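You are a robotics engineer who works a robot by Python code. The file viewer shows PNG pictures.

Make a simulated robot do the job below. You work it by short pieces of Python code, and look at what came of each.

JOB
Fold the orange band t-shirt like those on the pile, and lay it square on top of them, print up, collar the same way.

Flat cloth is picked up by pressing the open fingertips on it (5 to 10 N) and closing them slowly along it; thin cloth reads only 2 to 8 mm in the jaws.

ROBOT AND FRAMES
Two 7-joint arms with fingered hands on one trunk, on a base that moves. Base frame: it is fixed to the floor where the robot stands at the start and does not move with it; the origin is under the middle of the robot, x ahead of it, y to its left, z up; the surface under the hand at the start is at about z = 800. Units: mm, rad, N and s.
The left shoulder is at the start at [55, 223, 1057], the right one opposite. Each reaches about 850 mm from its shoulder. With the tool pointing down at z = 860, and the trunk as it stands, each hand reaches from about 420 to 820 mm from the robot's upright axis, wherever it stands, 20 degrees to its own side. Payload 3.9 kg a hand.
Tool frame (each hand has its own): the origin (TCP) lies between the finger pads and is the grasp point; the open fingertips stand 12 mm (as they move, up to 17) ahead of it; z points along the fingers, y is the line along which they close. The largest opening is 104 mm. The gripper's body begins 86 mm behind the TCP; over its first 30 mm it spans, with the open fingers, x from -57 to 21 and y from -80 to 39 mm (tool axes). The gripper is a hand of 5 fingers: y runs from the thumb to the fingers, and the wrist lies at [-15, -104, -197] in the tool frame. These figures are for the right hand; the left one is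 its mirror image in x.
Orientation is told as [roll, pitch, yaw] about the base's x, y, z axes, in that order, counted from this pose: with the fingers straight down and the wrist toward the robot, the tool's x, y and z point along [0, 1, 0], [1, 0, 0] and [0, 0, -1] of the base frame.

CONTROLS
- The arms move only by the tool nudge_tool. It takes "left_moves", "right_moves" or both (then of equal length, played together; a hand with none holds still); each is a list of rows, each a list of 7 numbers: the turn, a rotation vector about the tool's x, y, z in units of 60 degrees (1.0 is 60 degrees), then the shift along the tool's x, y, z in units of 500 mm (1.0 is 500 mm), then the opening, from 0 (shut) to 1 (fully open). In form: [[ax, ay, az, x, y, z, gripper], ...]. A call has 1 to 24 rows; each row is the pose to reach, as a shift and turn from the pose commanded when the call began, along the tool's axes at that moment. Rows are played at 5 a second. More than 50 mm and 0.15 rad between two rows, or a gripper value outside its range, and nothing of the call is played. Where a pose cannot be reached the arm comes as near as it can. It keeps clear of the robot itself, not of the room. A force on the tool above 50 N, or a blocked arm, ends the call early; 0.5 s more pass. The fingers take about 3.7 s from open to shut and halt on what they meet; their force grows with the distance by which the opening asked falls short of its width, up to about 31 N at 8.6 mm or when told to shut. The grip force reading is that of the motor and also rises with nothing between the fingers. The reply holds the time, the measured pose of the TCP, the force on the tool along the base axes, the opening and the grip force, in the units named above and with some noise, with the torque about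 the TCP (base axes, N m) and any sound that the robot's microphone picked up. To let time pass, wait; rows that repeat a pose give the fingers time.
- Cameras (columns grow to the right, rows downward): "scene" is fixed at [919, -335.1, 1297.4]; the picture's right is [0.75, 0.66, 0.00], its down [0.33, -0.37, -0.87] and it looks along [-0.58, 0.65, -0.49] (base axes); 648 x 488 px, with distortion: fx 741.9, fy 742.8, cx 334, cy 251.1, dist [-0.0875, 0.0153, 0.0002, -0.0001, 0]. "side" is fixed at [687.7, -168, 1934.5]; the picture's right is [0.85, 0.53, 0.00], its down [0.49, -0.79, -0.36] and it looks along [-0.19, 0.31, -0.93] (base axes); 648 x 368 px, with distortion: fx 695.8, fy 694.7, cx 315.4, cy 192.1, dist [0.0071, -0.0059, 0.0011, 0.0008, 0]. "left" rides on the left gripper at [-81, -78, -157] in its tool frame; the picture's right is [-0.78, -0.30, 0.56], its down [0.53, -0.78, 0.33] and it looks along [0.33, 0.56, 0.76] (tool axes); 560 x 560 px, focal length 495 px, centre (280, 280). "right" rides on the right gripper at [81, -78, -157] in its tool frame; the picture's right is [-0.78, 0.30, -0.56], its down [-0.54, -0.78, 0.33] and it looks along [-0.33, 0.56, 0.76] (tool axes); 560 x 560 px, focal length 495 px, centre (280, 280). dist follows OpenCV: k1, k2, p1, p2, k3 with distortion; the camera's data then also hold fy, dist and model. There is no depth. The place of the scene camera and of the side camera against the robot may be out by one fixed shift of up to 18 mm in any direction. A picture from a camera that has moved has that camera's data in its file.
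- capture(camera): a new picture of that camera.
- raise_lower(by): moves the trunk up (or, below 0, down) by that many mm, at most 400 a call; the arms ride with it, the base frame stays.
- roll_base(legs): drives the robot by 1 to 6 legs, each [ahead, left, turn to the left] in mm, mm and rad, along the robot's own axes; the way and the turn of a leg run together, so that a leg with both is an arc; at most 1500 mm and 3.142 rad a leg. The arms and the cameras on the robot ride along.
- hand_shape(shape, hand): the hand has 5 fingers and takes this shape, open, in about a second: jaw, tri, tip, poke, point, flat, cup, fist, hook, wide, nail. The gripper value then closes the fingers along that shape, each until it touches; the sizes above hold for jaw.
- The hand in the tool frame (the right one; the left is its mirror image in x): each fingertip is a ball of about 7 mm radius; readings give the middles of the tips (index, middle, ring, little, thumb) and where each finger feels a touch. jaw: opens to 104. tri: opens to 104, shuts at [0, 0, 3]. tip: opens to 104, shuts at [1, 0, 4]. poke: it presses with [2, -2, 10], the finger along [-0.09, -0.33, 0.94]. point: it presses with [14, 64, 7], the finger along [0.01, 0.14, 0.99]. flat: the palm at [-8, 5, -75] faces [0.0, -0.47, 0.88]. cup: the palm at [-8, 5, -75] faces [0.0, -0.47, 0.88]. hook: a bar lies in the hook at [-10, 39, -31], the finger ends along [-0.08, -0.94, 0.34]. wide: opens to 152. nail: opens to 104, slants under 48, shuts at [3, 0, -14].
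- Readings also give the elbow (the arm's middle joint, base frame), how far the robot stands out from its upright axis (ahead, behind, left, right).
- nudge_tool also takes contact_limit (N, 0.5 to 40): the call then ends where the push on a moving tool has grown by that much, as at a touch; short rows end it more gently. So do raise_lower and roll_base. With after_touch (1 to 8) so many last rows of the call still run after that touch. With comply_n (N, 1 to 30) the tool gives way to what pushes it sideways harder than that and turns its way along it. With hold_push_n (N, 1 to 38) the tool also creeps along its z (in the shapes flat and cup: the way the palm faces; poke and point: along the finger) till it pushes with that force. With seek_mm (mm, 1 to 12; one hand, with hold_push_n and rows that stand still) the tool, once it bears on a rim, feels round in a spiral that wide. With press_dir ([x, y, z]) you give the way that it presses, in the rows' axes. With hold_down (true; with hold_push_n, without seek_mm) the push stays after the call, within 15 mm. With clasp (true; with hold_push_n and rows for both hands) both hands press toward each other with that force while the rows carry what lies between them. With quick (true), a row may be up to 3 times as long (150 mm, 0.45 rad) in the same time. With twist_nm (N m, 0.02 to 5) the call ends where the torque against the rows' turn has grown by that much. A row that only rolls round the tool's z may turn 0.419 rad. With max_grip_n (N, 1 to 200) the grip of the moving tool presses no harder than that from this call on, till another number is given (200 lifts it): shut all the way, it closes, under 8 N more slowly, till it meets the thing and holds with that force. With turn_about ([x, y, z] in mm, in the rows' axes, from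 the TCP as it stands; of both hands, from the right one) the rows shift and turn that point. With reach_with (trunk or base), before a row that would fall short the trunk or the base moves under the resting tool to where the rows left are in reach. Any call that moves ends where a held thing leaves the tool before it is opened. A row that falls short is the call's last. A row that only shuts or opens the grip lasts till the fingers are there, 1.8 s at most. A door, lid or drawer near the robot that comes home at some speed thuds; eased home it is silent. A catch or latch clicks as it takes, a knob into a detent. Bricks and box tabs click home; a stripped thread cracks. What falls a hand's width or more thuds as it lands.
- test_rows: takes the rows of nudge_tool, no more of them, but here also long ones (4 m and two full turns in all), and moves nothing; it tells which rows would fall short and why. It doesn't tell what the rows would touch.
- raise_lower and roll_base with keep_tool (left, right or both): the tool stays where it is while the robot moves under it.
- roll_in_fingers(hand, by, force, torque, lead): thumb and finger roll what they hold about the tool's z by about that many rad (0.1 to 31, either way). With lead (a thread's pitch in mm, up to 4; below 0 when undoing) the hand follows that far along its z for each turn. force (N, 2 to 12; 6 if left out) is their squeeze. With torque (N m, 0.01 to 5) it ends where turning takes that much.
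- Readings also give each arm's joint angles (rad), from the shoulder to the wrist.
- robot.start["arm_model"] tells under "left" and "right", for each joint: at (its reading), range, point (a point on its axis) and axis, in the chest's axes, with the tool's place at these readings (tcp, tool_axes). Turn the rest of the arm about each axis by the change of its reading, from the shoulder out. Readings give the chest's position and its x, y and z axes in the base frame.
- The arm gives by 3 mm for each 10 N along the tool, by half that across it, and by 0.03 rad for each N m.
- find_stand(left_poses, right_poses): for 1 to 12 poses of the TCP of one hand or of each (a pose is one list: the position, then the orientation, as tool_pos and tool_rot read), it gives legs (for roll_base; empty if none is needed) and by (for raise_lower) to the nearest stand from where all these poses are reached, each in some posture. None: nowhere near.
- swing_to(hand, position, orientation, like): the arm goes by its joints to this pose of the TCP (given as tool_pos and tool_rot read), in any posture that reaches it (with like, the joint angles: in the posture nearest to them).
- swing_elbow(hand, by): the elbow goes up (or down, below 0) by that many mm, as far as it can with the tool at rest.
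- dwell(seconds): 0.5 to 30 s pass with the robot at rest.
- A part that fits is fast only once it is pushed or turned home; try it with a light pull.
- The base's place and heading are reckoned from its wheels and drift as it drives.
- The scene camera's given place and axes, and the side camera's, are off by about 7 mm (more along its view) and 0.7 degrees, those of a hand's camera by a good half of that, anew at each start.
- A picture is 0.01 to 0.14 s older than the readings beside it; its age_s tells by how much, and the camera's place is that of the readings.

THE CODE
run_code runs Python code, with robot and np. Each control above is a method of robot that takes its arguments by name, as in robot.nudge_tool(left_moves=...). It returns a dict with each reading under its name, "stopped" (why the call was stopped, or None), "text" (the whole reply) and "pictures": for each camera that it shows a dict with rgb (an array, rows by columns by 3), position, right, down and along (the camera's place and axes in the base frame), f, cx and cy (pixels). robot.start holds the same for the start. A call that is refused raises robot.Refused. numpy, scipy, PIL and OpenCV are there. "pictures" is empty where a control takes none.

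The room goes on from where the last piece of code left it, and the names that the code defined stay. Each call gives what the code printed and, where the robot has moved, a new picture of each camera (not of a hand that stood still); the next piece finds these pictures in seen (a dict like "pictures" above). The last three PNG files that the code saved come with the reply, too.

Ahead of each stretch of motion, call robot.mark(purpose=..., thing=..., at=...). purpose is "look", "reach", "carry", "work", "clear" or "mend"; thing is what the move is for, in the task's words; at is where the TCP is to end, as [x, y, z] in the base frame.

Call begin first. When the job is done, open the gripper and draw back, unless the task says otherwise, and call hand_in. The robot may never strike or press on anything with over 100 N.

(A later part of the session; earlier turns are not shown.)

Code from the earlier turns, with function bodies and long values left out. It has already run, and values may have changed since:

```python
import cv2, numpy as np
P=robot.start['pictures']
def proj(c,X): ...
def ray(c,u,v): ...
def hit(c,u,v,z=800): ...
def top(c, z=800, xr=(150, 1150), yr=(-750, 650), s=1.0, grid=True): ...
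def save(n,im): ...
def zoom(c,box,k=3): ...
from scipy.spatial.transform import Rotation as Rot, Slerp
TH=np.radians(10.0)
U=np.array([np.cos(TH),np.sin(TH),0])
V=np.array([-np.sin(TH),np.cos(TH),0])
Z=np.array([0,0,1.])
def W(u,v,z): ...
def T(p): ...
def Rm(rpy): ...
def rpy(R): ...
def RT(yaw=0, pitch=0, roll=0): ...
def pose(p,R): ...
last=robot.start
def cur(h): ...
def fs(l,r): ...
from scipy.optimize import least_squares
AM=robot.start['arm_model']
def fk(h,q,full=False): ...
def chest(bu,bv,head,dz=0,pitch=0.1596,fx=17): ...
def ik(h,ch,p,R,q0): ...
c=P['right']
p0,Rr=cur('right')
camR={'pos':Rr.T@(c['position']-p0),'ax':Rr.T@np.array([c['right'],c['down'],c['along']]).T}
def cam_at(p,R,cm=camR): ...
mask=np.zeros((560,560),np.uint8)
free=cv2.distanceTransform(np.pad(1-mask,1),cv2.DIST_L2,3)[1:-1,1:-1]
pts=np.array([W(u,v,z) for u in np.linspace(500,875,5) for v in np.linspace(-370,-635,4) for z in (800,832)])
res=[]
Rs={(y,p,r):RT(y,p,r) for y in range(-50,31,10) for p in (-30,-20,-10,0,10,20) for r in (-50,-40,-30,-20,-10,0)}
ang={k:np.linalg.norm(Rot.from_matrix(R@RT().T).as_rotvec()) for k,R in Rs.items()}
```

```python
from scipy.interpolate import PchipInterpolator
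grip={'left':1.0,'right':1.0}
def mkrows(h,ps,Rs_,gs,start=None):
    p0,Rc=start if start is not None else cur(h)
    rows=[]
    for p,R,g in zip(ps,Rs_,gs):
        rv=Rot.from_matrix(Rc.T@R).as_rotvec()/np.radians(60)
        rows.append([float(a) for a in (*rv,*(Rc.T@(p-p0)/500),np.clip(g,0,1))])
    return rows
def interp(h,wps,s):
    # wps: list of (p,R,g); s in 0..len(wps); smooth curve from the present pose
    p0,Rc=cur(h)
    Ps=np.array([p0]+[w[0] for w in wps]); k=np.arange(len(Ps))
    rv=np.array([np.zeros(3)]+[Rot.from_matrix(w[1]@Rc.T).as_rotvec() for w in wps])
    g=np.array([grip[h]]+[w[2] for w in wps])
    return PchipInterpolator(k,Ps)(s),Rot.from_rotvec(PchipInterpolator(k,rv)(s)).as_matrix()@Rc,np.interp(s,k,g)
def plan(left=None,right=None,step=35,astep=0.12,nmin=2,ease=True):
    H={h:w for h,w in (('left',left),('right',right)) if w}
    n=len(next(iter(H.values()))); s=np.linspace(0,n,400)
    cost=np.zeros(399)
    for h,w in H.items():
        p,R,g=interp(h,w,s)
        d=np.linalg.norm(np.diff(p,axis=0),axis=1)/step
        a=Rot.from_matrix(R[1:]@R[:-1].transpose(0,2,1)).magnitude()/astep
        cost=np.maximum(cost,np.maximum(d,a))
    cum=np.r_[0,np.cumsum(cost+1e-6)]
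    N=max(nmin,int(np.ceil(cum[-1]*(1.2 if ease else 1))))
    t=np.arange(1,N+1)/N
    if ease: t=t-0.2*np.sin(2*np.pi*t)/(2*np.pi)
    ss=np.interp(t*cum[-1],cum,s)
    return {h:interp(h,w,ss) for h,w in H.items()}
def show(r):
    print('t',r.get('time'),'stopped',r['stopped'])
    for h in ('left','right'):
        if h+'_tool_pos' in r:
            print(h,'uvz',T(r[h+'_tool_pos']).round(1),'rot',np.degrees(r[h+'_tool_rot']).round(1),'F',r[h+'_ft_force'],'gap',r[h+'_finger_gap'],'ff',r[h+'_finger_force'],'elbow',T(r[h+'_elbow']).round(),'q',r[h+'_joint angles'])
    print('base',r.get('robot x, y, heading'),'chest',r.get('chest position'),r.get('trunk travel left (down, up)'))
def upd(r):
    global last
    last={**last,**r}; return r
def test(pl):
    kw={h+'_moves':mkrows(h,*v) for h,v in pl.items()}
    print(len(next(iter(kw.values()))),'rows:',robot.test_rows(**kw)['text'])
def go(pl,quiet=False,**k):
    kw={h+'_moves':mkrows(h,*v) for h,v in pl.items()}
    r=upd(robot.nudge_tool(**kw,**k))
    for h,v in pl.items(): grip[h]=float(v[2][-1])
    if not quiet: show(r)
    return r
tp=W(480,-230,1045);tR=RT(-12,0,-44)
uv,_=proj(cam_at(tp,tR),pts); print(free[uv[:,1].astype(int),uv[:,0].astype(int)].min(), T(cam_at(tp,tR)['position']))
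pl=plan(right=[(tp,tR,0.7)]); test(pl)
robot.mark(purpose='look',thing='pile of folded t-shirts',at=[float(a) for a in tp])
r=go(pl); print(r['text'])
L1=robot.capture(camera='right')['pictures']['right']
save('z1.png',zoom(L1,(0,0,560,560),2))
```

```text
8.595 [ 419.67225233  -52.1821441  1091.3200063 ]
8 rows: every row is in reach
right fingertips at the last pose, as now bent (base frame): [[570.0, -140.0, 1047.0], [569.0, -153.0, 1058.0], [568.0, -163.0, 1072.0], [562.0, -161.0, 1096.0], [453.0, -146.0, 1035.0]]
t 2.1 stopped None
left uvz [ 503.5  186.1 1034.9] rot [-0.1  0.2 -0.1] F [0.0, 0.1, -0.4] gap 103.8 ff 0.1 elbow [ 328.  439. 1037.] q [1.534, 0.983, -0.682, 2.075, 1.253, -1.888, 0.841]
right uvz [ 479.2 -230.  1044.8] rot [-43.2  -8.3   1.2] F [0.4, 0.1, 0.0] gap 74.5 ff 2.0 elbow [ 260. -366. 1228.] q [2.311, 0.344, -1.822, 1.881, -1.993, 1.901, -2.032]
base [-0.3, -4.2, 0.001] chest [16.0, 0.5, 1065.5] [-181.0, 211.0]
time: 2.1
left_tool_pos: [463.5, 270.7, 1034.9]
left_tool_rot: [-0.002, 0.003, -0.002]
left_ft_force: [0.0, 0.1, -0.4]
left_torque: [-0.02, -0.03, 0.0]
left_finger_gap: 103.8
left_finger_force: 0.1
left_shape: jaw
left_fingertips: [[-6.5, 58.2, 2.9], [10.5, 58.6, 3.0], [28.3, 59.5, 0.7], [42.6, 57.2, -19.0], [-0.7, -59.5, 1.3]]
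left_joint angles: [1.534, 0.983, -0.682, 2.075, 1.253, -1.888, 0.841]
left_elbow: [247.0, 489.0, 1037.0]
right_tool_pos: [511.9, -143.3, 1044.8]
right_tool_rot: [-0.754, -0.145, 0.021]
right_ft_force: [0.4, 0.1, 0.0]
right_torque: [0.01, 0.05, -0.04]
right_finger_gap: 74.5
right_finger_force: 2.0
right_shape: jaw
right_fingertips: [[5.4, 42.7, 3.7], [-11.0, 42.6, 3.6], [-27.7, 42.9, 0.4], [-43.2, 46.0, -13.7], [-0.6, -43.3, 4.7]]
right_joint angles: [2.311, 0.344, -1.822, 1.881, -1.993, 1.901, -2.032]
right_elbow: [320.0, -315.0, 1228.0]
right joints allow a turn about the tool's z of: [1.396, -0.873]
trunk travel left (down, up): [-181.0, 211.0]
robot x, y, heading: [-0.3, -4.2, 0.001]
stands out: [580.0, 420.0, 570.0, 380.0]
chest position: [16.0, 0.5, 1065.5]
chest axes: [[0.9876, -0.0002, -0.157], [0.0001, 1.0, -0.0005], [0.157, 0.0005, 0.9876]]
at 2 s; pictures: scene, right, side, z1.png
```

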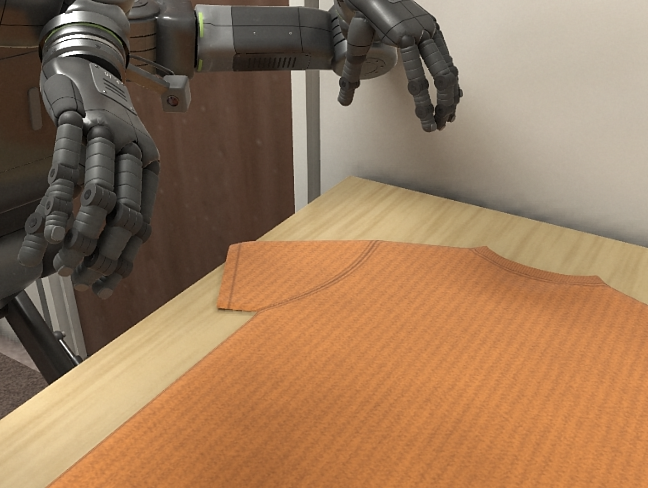

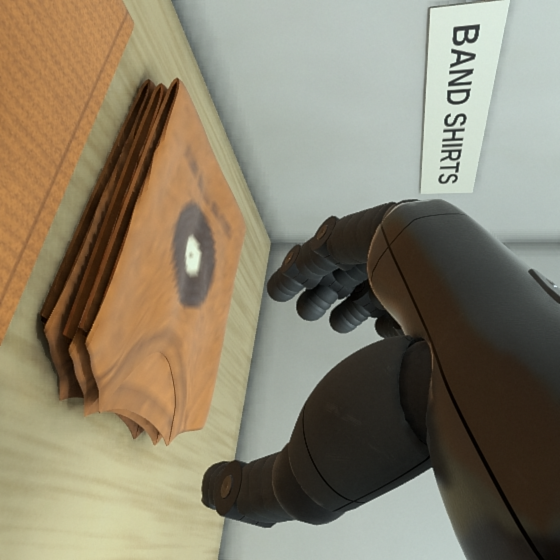

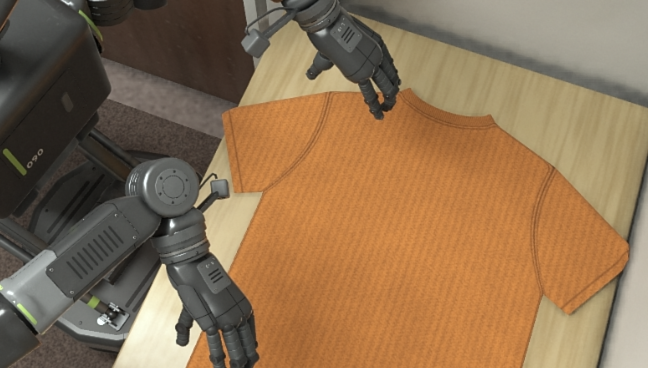

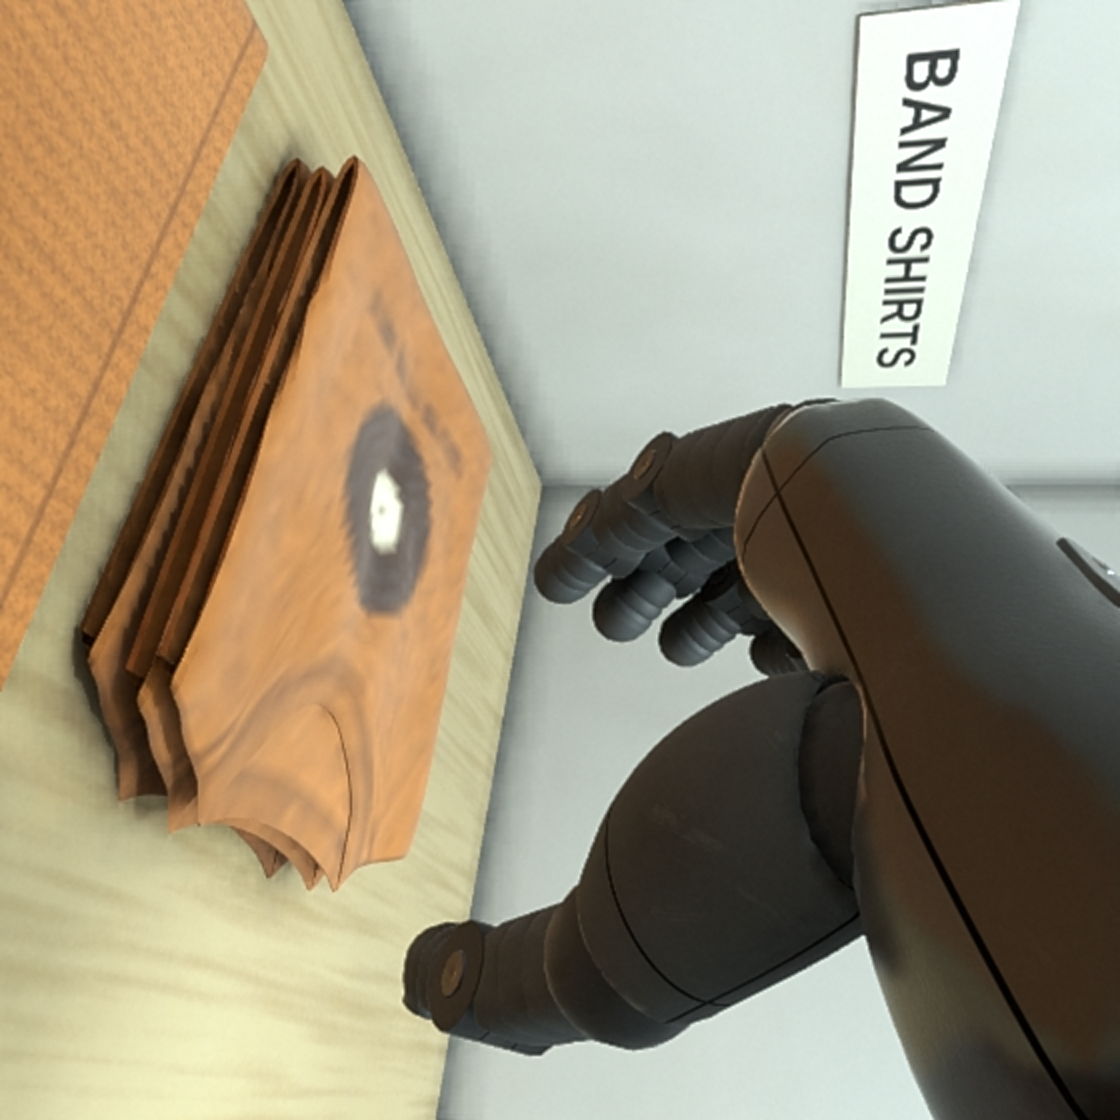

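```python
def tri(obs):
    A=np.zeros((3,3));b=np.zeros(3);rs=[]
    for c,q in obs:
        o,d=ray(c,*q);M=np.eye(3)-np.outer(d,d);A+=M;b+=M@o;rs.append((o,M))
    X=np.linalg.solve(A,b); return T(X).round(1),[round(float(np.linalg.norm(M@(X-o))),1) for o,M in rs]
for n,a,b in [('far-left top',(335,169),(178,78.5)),('collar L',(328,529.5),(99.5,413)),('collar R',(452,553),(167,445)),('hem far',(287.3,143.3),(134,22.5)),('bottom collar R',(417,545.5),(135.5,439)),('mid collar R',(442,552.5),(155,445)),('bottom far-left',(317,182),(148.5,79))]:
    print(n,tri([(P['right'],a),(L1,b)]))
def topT(c,z=800,ur=(250,1050),vr=(-800,550),s=1.0,g=50):
    us=np.arange(ur[1],ur[0],-1/s); vs=np.arange(vr[1],vr[0],-1/s)
    A,B=np.meshgrid(us,vs,indexing='ij')
    X=A[...,None]*U+B[...,None]*V+z*Z
    uv,zz=proj(c,X); uv[zz<=0]=-10
    im=cv2.remap(np.ascontiguousarray(c['rgb']),uv[...,0].astype(np.float32),uv[...,1].astype(np.float32),cv2.INTER_CUBIC)
    ov=im.copy()
    for x in range(int(np.ceil(ur[0]/g))*g,int(ur[1])+1,g):
        r=int((ur[1]-x)*s); cv2.line(ov,(0,r),(im.shape[1],r),(0,255,255),1); cv2.putText(im,str(x),(2,r-2),0,0.45,(255,255,255),1);cv2.putText(ov,str(x),(2,r-2),0,0.45,(255,255,255),1)
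    for y in range(int(np.ceil(vr[0]/g))*g,int(vr[1])+1,g):
        q=int((vr[1]-y)*s); cv2.line(ov,(q,0),(q,im.shape[0]),(0,255,255),1); cv2.putText(im,str(y),(q+2,12),0,0.4,(255,255,255),1);cv2.putText(ov,str(y),(q+2,12),0,0.4,(255,255,255),1)
    return cv2.addWeighted(im,0.75,ov,0.25,0)
save('z1.png',np.hstack([topT(L1,835,(400,1000),(-750,-300),1.6),topT(P['right'],835,(400,1000),(-750,-300),1.6)]))
save('z2.png',topT(L1,800,(300,1100),(-1000,-200),1.2))
```

```text
far-left top (array([ 843.5, -371.6,  854.6]), [0.5, 0.5])
collar L (array([ 495.7, -410.9,  855. ]), [0.0, 0.0])
collar R (array([ 501.1, -568.2,  843.8]), [0.3, 0.3])
hem far (array([ 886.5, -330.6,  810.3]), [0.5, 0.5])
bottom collar R (array([ 503.1, -558.8,  810. ]), [0.2, 0.2])
mid collar R (array([ 501. , -575.5,  826.1]), [0.2, 0.2])
bottom far-left (array([ 853.2, -376.1,  814.8]), [0.3, 0.3])
at 2 s; pictures: z1.png, z2.png
```

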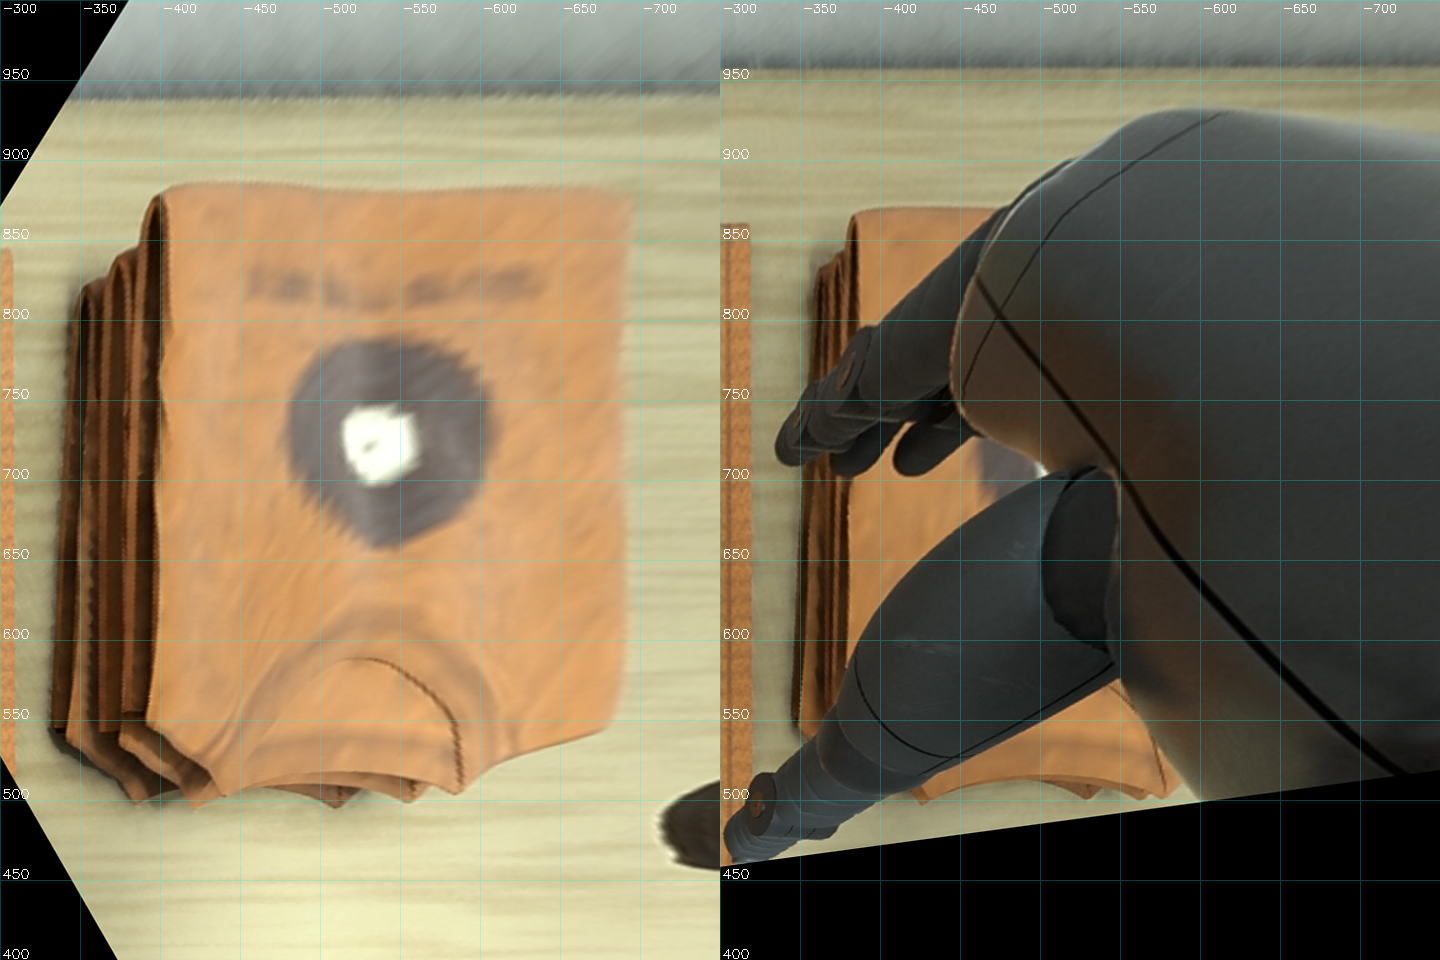

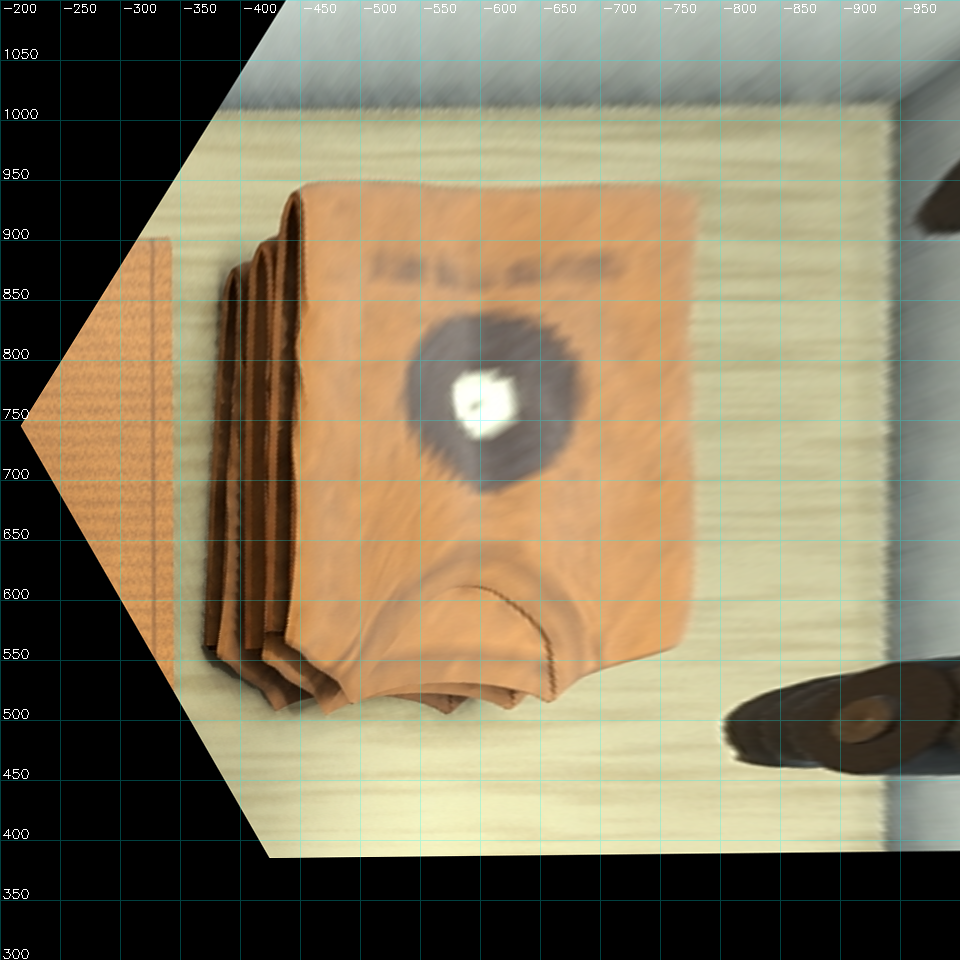

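```python
def tips(r,h):
    p=np.array(r[h+'_tool_pos']);R=Rm(r[h+'_tool_rot']);return np.array(r[h+'_fingertips'])@R.T+p
def crop(c,ctr,half=40,k=6,marks=None,rad=None):
    x0=int(round(ctr[0]))-half;y0=int(round(ctr[1]))-half
    im=cv2.copyMakeBorder(c['rgb'],200,200,200,200,cv2.BORDER_CONSTANT)[y0+200:y0+200+2*half,x0+200:x0+200+2*half]
    im=cv2.resize(im,None,fx=k,fy=k,interpolation=cv2.INTER_CUBIC)
    if marks is not None:
        uv,zz=proj(c,marks)
        for q,z in zip(uv,zz):
            cv2.circle(im,(int((q[0]-x0+.5)*k),int((q[1]-y0+.5)*k)),int((rad or 7)*c['f']/z*k),(0,255,0),1)
    cv2.putText(im,'%d,%d'%(x0,y0),(3,14),0,0.5,(255,255,0),1)
    return im
S1={k:seen[k] for k in ('scene','side')}
ims=[]
for cam,r_,h in [(P['scene'],robot.start,'left'),(P['scene'],robot.start,'right'),(S1['scene'],last,'right'),(P['side'],robot.start,'left'),(S1['side'],last,'right'),(P['left'],robot.start,'left')]:
    t=tips(r_,h);uv,_=proj(cam,t)
    ims.append(crop(cam,uv[:3].mean(0)*0.7+uv[4]*0.3 if cam is not P['left'] else uv[0],80,3,t))
save('z1.png',np.vstack([np.hstack(ims[:3]),np.hstack(ims[3:])]))
save('z2.png',np.hstack([topT(P['side'],802,(230,1080),(0,550),1.2),topT(P['left'],802,(230,1080),(0,550),1.2)]))
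save('z3.png',topT(S1['scene'],802,(230,880),(-300,550),1.2))
```

```text
at 2 s; pictures: z1.png, z2.png, z3.png
```

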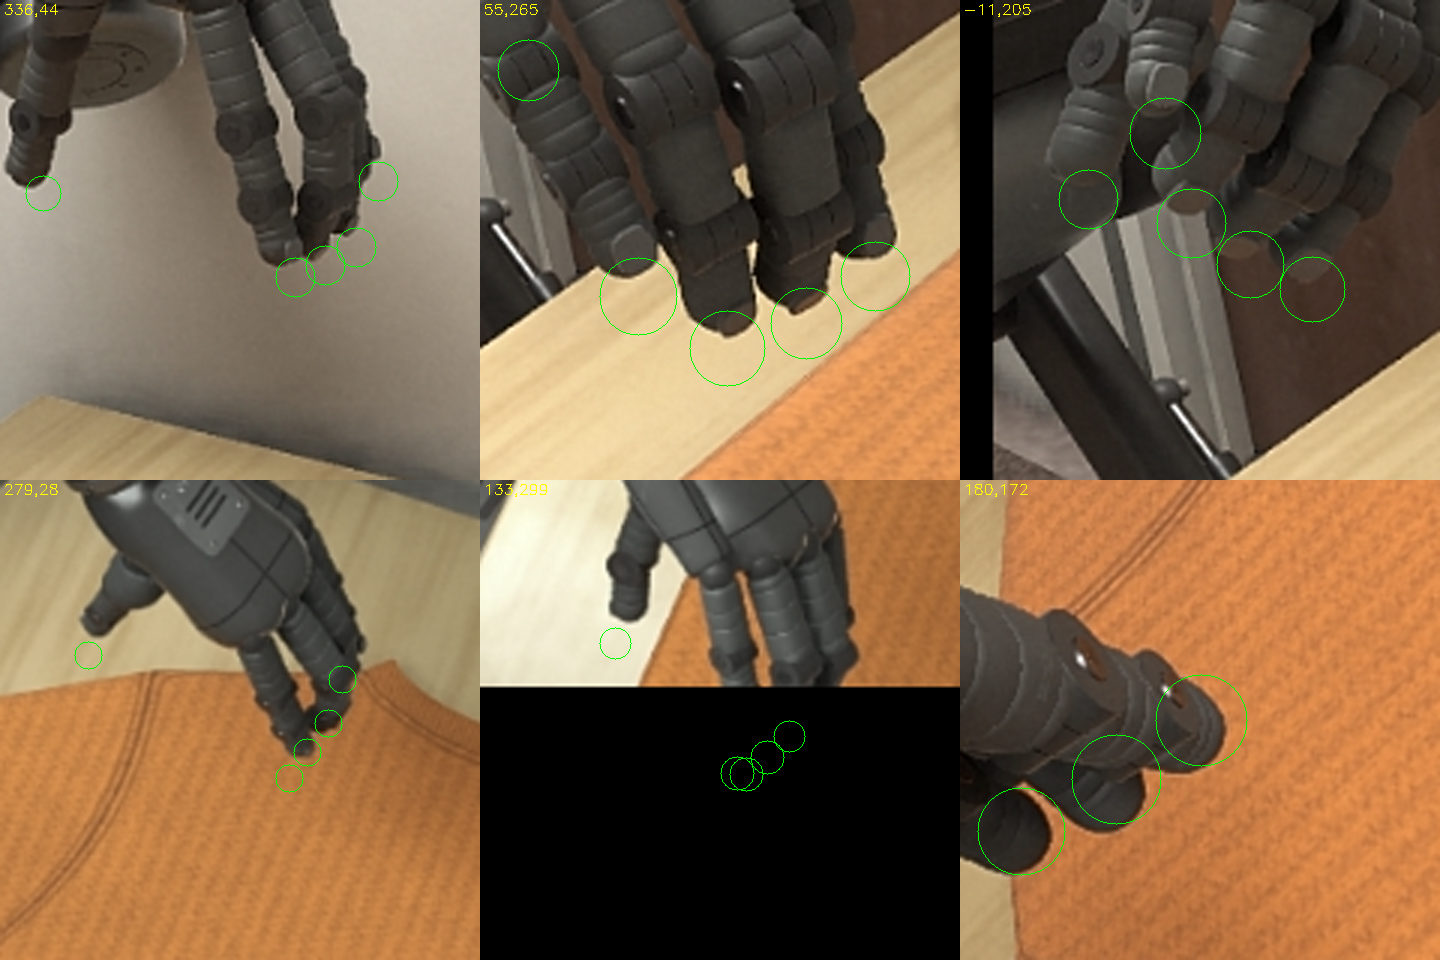

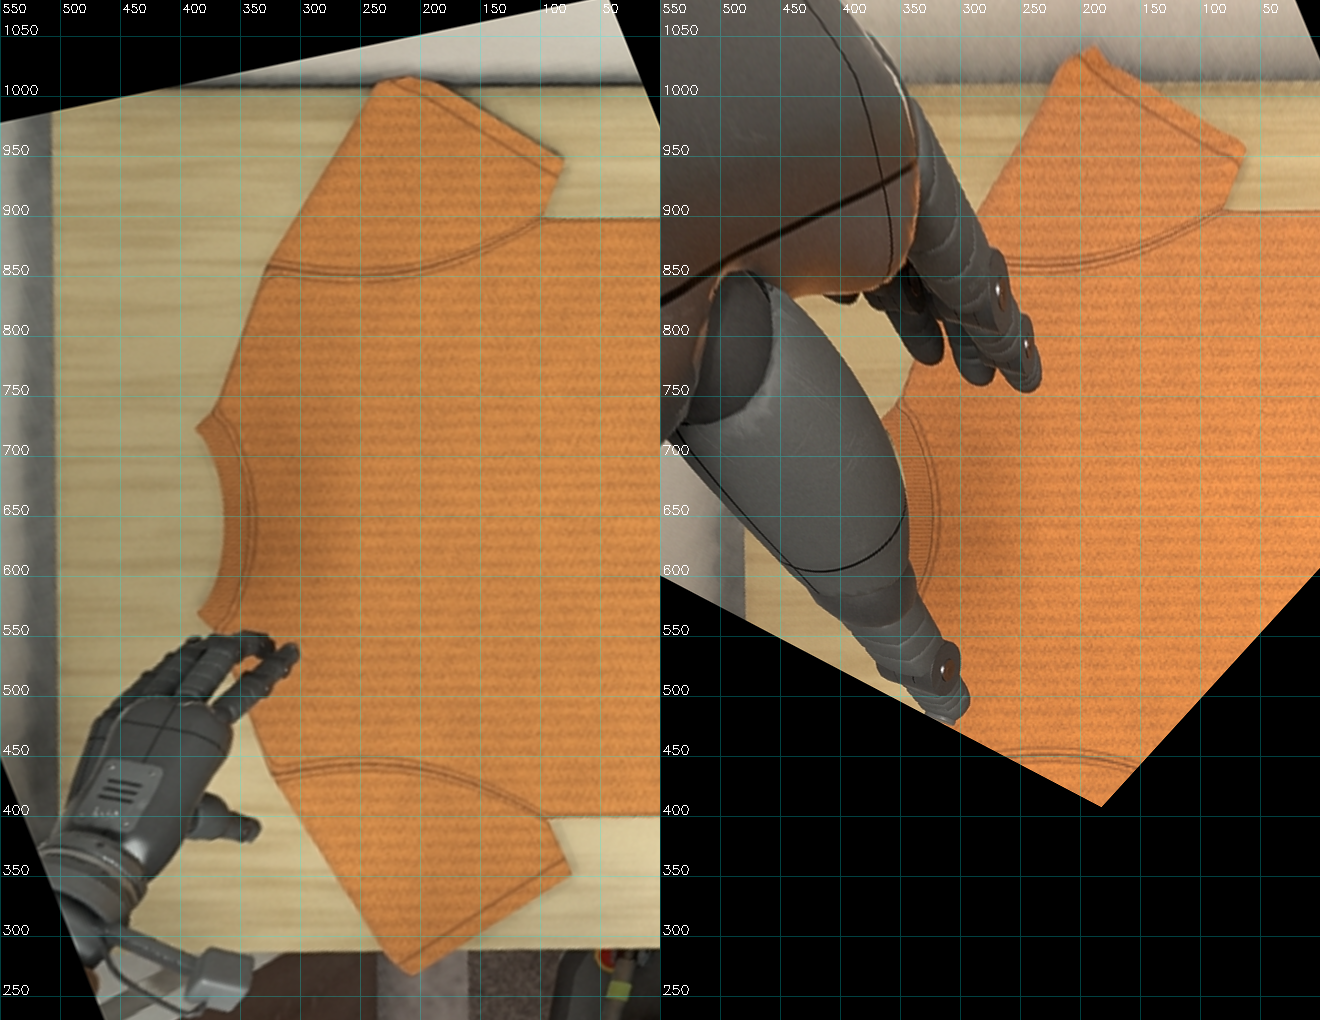

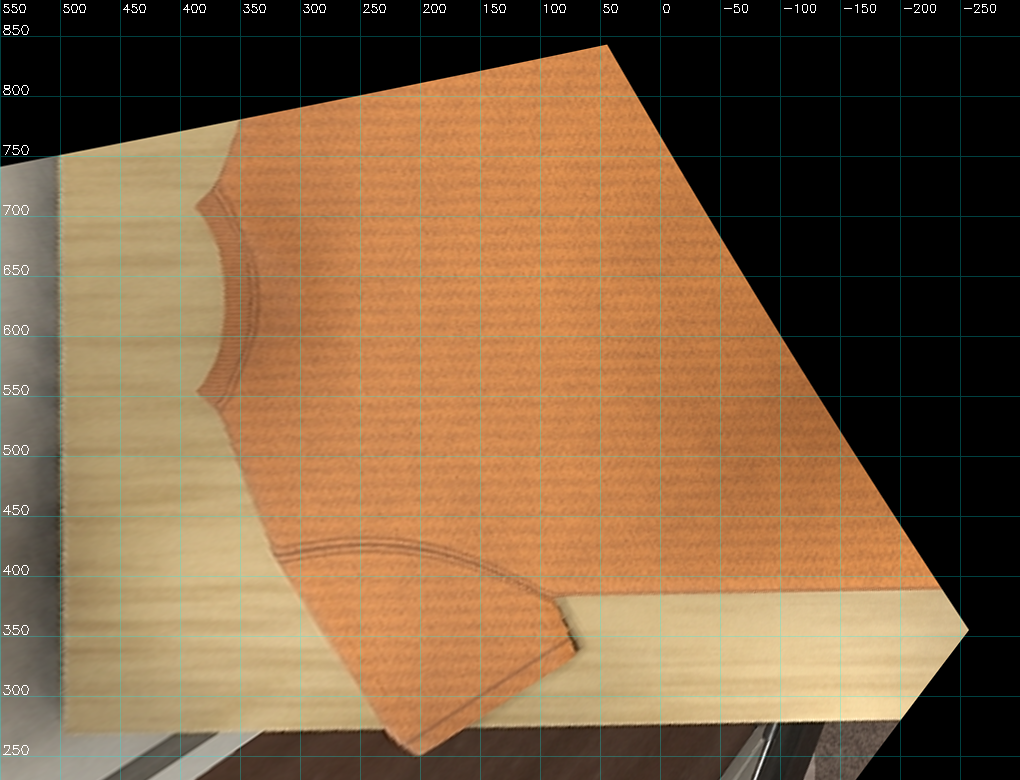

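```python
def adj(c,x):
    Rr_=Rot.from_rotvec(x[3:6]).as_matrix()
    return {**c,'position':np.array(c['position'])+x[:3],'right':Rr_@c['right'],'down':Rr_@c['down'],'along':Rr_@c['along']}
F={'fct':{'side':(724.2,386.7),'scene':(707.5,387.5)},'nct':{'side':(570,385.8),'scene':(554.2,386.7)},
'fnp':{'side':(741.7,369.2),'left':(745,352.5),'scene':(724,370)},'nss':{'side':(435,322.5),'scene':(417.5,321.7)},
'fap':{'side':(899.2,97.5),'left':(905,82.5)},'nap':{'side':(399.2,94.2),'scene':(383.3,86.7)},'fB':{'side':(949,80),'left':(956.7,61.7)},
'fseam':{'side':(847.5,243),'left':(855.8,227)},'nseam':{'side':(446.7,243),'left':(454,227),'scene':(431,241)}}
obs=[(k,cn,proj(P[cn],W(*q,802))[0]) for k,d in F.items() for cn,q in d.items()]
tl=tips(robot.start,'left');tr=tips(robot.start,'right');tr1=tips(last,'right')
known=[('scene',tl[0],(428.8,125.8)),('scene',tl[4],(344.8,99.2)),('scene',tr[0],(182.2,340.5)),('scene',tr[1],(158.8,357.2)),('scene',tr[2],(133.8,364.5)),('scene',tr[3],(102.8,345.5)),('side',tl[0],(378.2,115.2)),('side',tl[4],(310.5,74.8)),('side',tr1[4],(182.2,340.5))]
keys=list(F)
def res(x):
    C={'side':adj(P['side'],x[0:6]),'scene':adj(P['scene'],x[6:12]),'left':adj(P['left'],x[12:18])}
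    z=x[18];sh=x[19:22];pt=x[22:].reshape(-1,2);r=[]
    for k,cn,q in obs: r+=list((proj(C[cn],W(*pt[keys.index(k)],z))[0]-q)/(3 if 'seam' in k else 1))
    for cn,X,q in known: r+=list((proj(C[cn],X)[0]-q)/2)
    r+=list((x[0:3]-sh)/5)+list((x[6:9]-sh)/5)+list(sh/10)+list(x[12:15]/2.5)+list(x[3:6]/.008)+list(x[9:12]/.008)+list(x[15:18]/.005)+[(z-802)/6]
    return np.array(r)
x0=np.r_[np.zeros(18),802,np.zeros(3),np.array([F[k]['side'] for k in keys]).ravel()]
s=least_squares(res,x0,x_scale='jac');x=s.x
print(x[:22].round(3),np.abs(s.fun).max());print(dict(zip(keys,x[22:].reshape(-1,2).round().tolist())))
CAL={'side':x[0:6].copy(),'scene':x[6:12].copy()}
def fx(c,n): return adj(c,CAL[n])
save('z1.png',topT(fx(S1['side'],'side'),x[18],(230,1080),(-250,550),1.2))
```

```text
[ 5.13400e+00 -8.74900e+00 -4.84100e+00 -6.00000e-03  1.00000e-03
  3.00000e-03  5.47700e+00 -4.95500e+00 -4.46800e+00 -3.00000e-03
 -3.00000e-03 -7.00000e-03 -9.60000e-01 -1.50000e+00 -1.08300e+00
 -3.00000e-03  3.00000e-03 -0.00000e+00  8.03814e+02  4.71600e+00
 -6.09100e+00 -4.13700e+00] 0.8926197176314661
{'fct': [722.0, 364.0], 'nct': [571.0, 364.0], 'fnp': [739.0, 347.0], 'nss': [437.0, 301.0], 'fap': [897.0, 80.0], 'nap': [401.0, 73.0], 'fB': [947.0, 61.0], 'fseam': [847.0, 223.0], 'nseam': [451.0, 223.0]}
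at 2 s; pictures: z1.png
```

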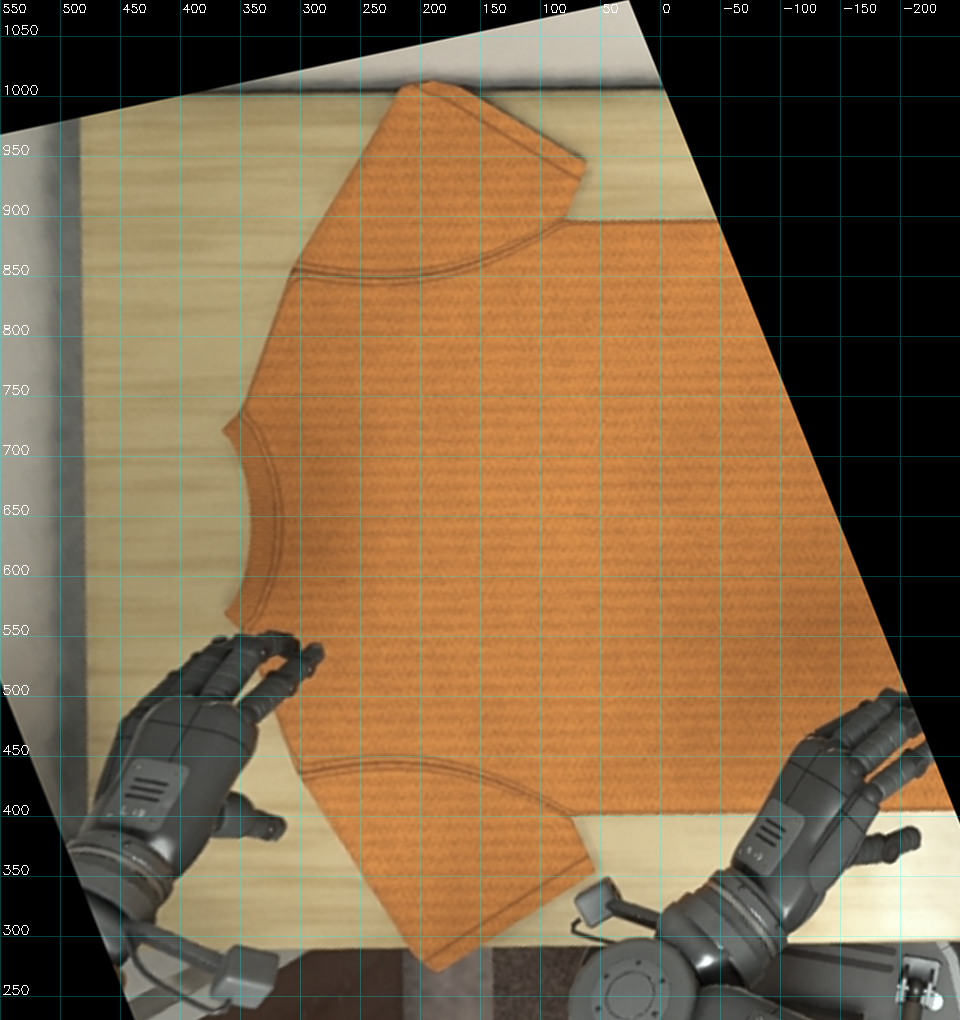

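```python
def chain(h,ch,poses,q):
    out=[]
    for p,R in poses:
        q,e,er,pts=ik(h,ch,p,R,q); rg=np.array(AM[h]['range'])
        out.append('%.0f/m%.2f/ev%.0f'%(e+er*300,np.min(np.minimum(q-rg[:,0],rg[:,1]-q)),T(pts[3])[1]))
    return ' '.join(out)
qL=np.array(AM['left']['at']);qR=np.array(AM['right']['at'])
for bu,bv in ((-40,-70),(-60,-70),(-80,-70),(-60,-110)):
  for dz in (0,80):
    ch=chest(bu,bv,0,dz)
    print(bu,bv,dz,'L',chain('left',ch,[(W(338,180,815),RT()),(W(514,180,960),RT(0,10)),(W(660,180,835),RT(0,10)),(W(660,180,835),RT(0,20)),(W(700,180,880),RT(0,10))],qL),
      ' R',chain('right',ch,[(W(438,-312,815),RT()),(W(514,-312,870),RT(0,15)),(W(565,-312,835),RT(0,35)),(W(620,-312,880),RT(0,20))],qR))
```

```text
-40 -70 0 L 22/m0.04/ev460 0/m0.21/ev369 0/m0.65/ev284 0/m0.54/ev234 0/m0.50/ev227  R 0/m0.32/ev-578 0/m0.45/ev-523 0/m0.28/ev-431 0/m0.28/ev-432
-40 -70 80 L 0/m0.07/ev459 0/m0.39/ev384 0/m0.82/ev281 0/m0.46/ev224 0/m0.48/ev228  R 0/m0.33/ev-573 0/m0.61/ev-524 0/m0.25/ev-425 0/m0.29/ev-433
-60 -70 0 L 0/m0.04/ev459 0/m0.26/ev364 0/m0.71/ev264 5/m0.09/ev175 8/m0.09/ev174  R 0/m0.39/ev-572 0/m0.46/ev-512 0/m0.19/ev-406 0/m0.19/ev-407
-60 -70 80 L 0/m0.13/ev454 0/m0.40/ev373 0/m0.68/ev254 11/m0.09/ev174 9/m0.09/ev174  R 0/m0.36/ev-567 0/m0.60/ev-513 0/m0.16/ev-398 0/m0.20/ev-408
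-80 -70 0 L 0/m0.11/ev453 0/m0.28/ev352 0/m0.51/ev231 27/m0.09/ev174 31/m0.09/ev174  R 0/m0.47/ev-564 0/m0.47/ev-500 0/m0.07/ev-371 0/m0.08/ev-374
-80 -70 80 L 0/m0.20/ev449 0/m0.42/ev361 0/m0.40/ev215 33/m0.09/ev174 32/m0.09/ev174  R 0/m0.38/ev-559 0/m0.55/ev-501 0/m0.04/ev-361 0/m0.11/ev-379
-60 -110 0 L 0/m0.08/ev435 0/m0.34/ev348 0/m0.71/ev241 9/m0.09/ev155 13/m0.09/ev155  R 0/m0.38/ev-589 0/m0.42/ev-529 0/m0.25/ev-425 0/m0.26/ev-427
-60 -110 80 L 0/m0.17/ev430 0/m0.48/ev356 0/m0.63/ev230 15/m0.09/ev155 13/m0.09/ev155  R 0/m0.31/ev-585 0/m0.57/ev-531 0/m0.23/ev-418 0/m0.27/ev-428
at 2 s; pictures: none, as the robot has not moved
```

```python
def leg_to(bu,bv,head):
    x,y,h=last['robot x, y, heading']; tgt=W(bu,bv,0)[:2]; dh=TH+np.radians(head)-h
    d=tgt-np.array([x,y]); a=-(h+dh/2); k=1 if abs(dh)<1e-6 else (dh/2)/np.sin(dh/2)
    return [float(k*(np.cos(a)*d[0]-np.sin(a)*d[1])),float(k*(np.sin(a)*d[0]+np.cos(a)*d[1])),float(dh)]
lg=leg_to(-62,-100,0);print(lg)
robot.mark(purpose='reach',thing='orange band t-shirt, near sleeve and near hem corner',at=[float(a) for a in W(338,180,815)])
r=upd(robot.roll_base(legs=[lg]));show(r);print(T([*r['robot x, y, heading'][:2],0]),r['stands out'])
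pl=plan(left=[(W(338,180,850),RT(),50/104)],right=[(W(438,-310,850),RT(),45/104)]);test(pl)
```

```text
[-52.49985925354393, -100.96568810725219, 0.17353292519943295]
t 3.7 stopped None
left uvz [ 400.5  179.6 1035.2] rot [-0.1  0.1 10.4] F [-0.1, -0.2, -0.3] gap 103.8 ff 0.1 elbow [ 181.  396. 1037.] q [1.536, 0.983, -0.682, 2.075, 1.253, -1.888, 0.841]
right uvz [ 452.6 -233.6 1045.2] rot [-43.3  -8.3  11.7] F [-0.2, 0.0, 0.4] gap 73.4 ff 0.0 elbow [ 262. -407. 1228.] q [2.311, 0.342, -1.82, 1.88, -1.995, 1.902, -2.032]
base [-45.3, -104.6, 0.182] chest [-27.6, -100.7, 1065.4] [-182.0, 210.0]
[-62.7753906  -95.14462852   0.        ] [580.0, 420.0, 570.0, 380.0]
8 rows: every row is in reach
left fingertips at the last pose, as now bent (base frame): [[359.0, 240.0, 847.0], [357.0, 257.0, 846.0], [355.0, 274.0, 850.0], [350.0, 288.0, 869.0], [243.0, 225.0, 848.0]]
right fingertips at the last pose, as now bent (base frame): [[526.0, -216.0, 845.0], [529.0, -233.0, 845.0], [533.0, -248.0, 849.0], [537.0, -264.0, 863.0], [441.0, -237.0, 846.0]]
at 4 s; pictures: scene, right, left, side
```

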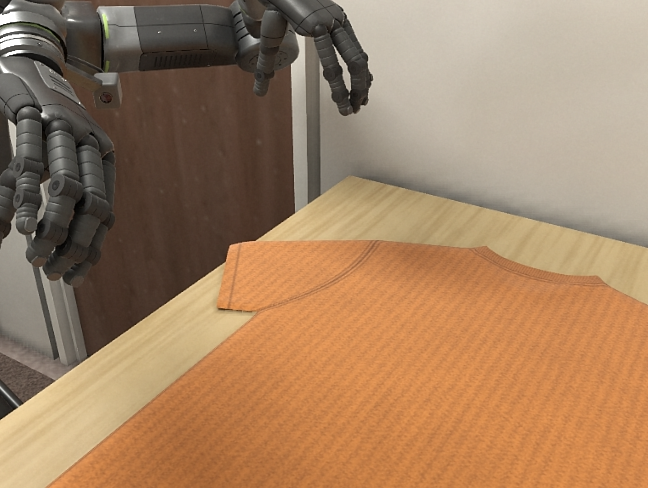

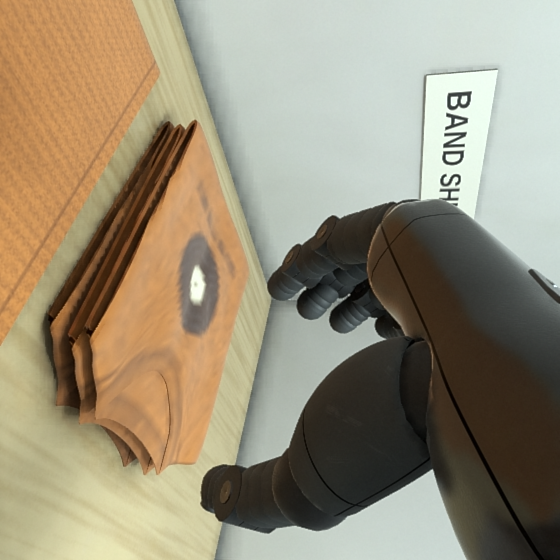

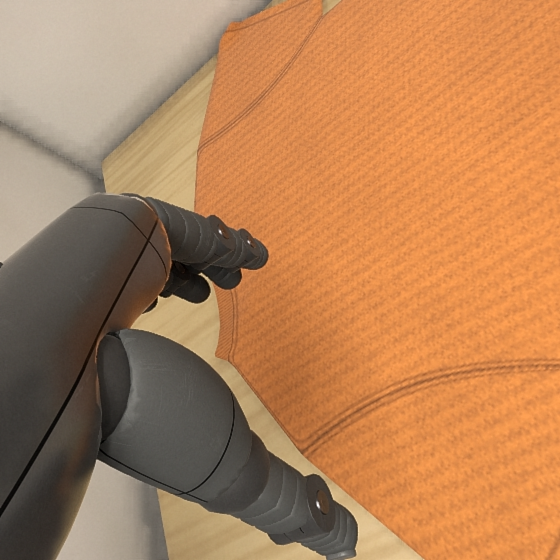

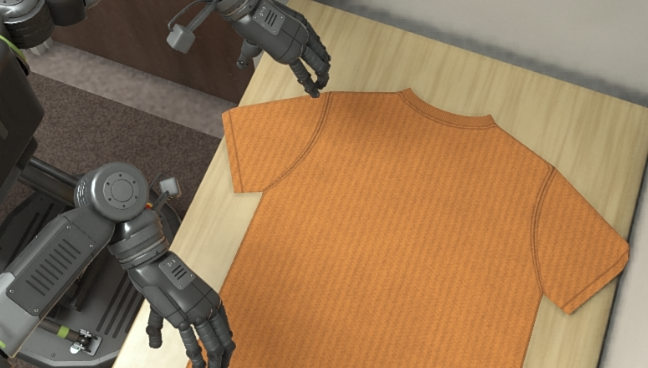

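```python
L2=seen['right']; LL2=seen['left']; SIDE0=seen['side']; SCENE0=seen['scene']
r=go(pl)
def cap(*names): return [robot.capture(camera=n)['pictures'][n] for n in names]
cl,cr=cap('left','right')
def markT(im,pts_,ur,vr,s,col=(0,255,0),rad=7):
    for p in pts_:
        t=T(p); cv2.circle(im,(int((vr[1]-t[1])*s),int((ur[1]-t[0])*s)),int(rad*s),col,1)
    return im
a=markT(topT(cl,804,(250,550),(30,330),2.4),tips(last,'left'),(250,550),(30,330),2.4)
b=markT(topT(cr,804,(330,630),(-450,-150),2.4),tips(last,'right'),(330,630),(-450,-150),2.4)
save('z1.png',np.hstack([a,b]))
print(last['left_fingertips'],last['right_fingertips'])
```

```text
t 5.7 stopped None
left uvz [337.4 179.1 849.6] rot [-0.2  0.2  9.9] F [0.2, 0.2, 0.1] gap 72.5 ff 0.1 elbow [  65.  445. 1010.] q [1.026, 1.344, -0.862, 2.459, 0.935, -1.368, 1.07]
right uvz [ 437.3 -310.6  849.9] rot [0.2 0.  9.9] F [0.0, 0.1, 0.1] gap 45.2 ff 0.1 elbow [ 183. -583. 1106.] q [2.026, 1.007, -1.965, 2.149, -2.152, 1.133, -1.819]
base [-45.4, -104.9, 0.182] chest [-27.4, -101.1, 1064.7] [-182.0, 210.0]
[[-5.9, 31.5, 3.5], [11.9, 34.2, 4.4], [27.3, 32.7, 0.1], [42.5, 34.6, -11.5], [0.3, -49.5, 4.6]] [[5.9, 29.1, 4.0], [-11.5, 29.9, 4.4], [-26.7, 31.2, 0.3], [-43.1, 32.4, -12.1], [-0.1, -28.4, 2.8]]
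at 6 s; pictures: scene, right, left, side, z1.png
```

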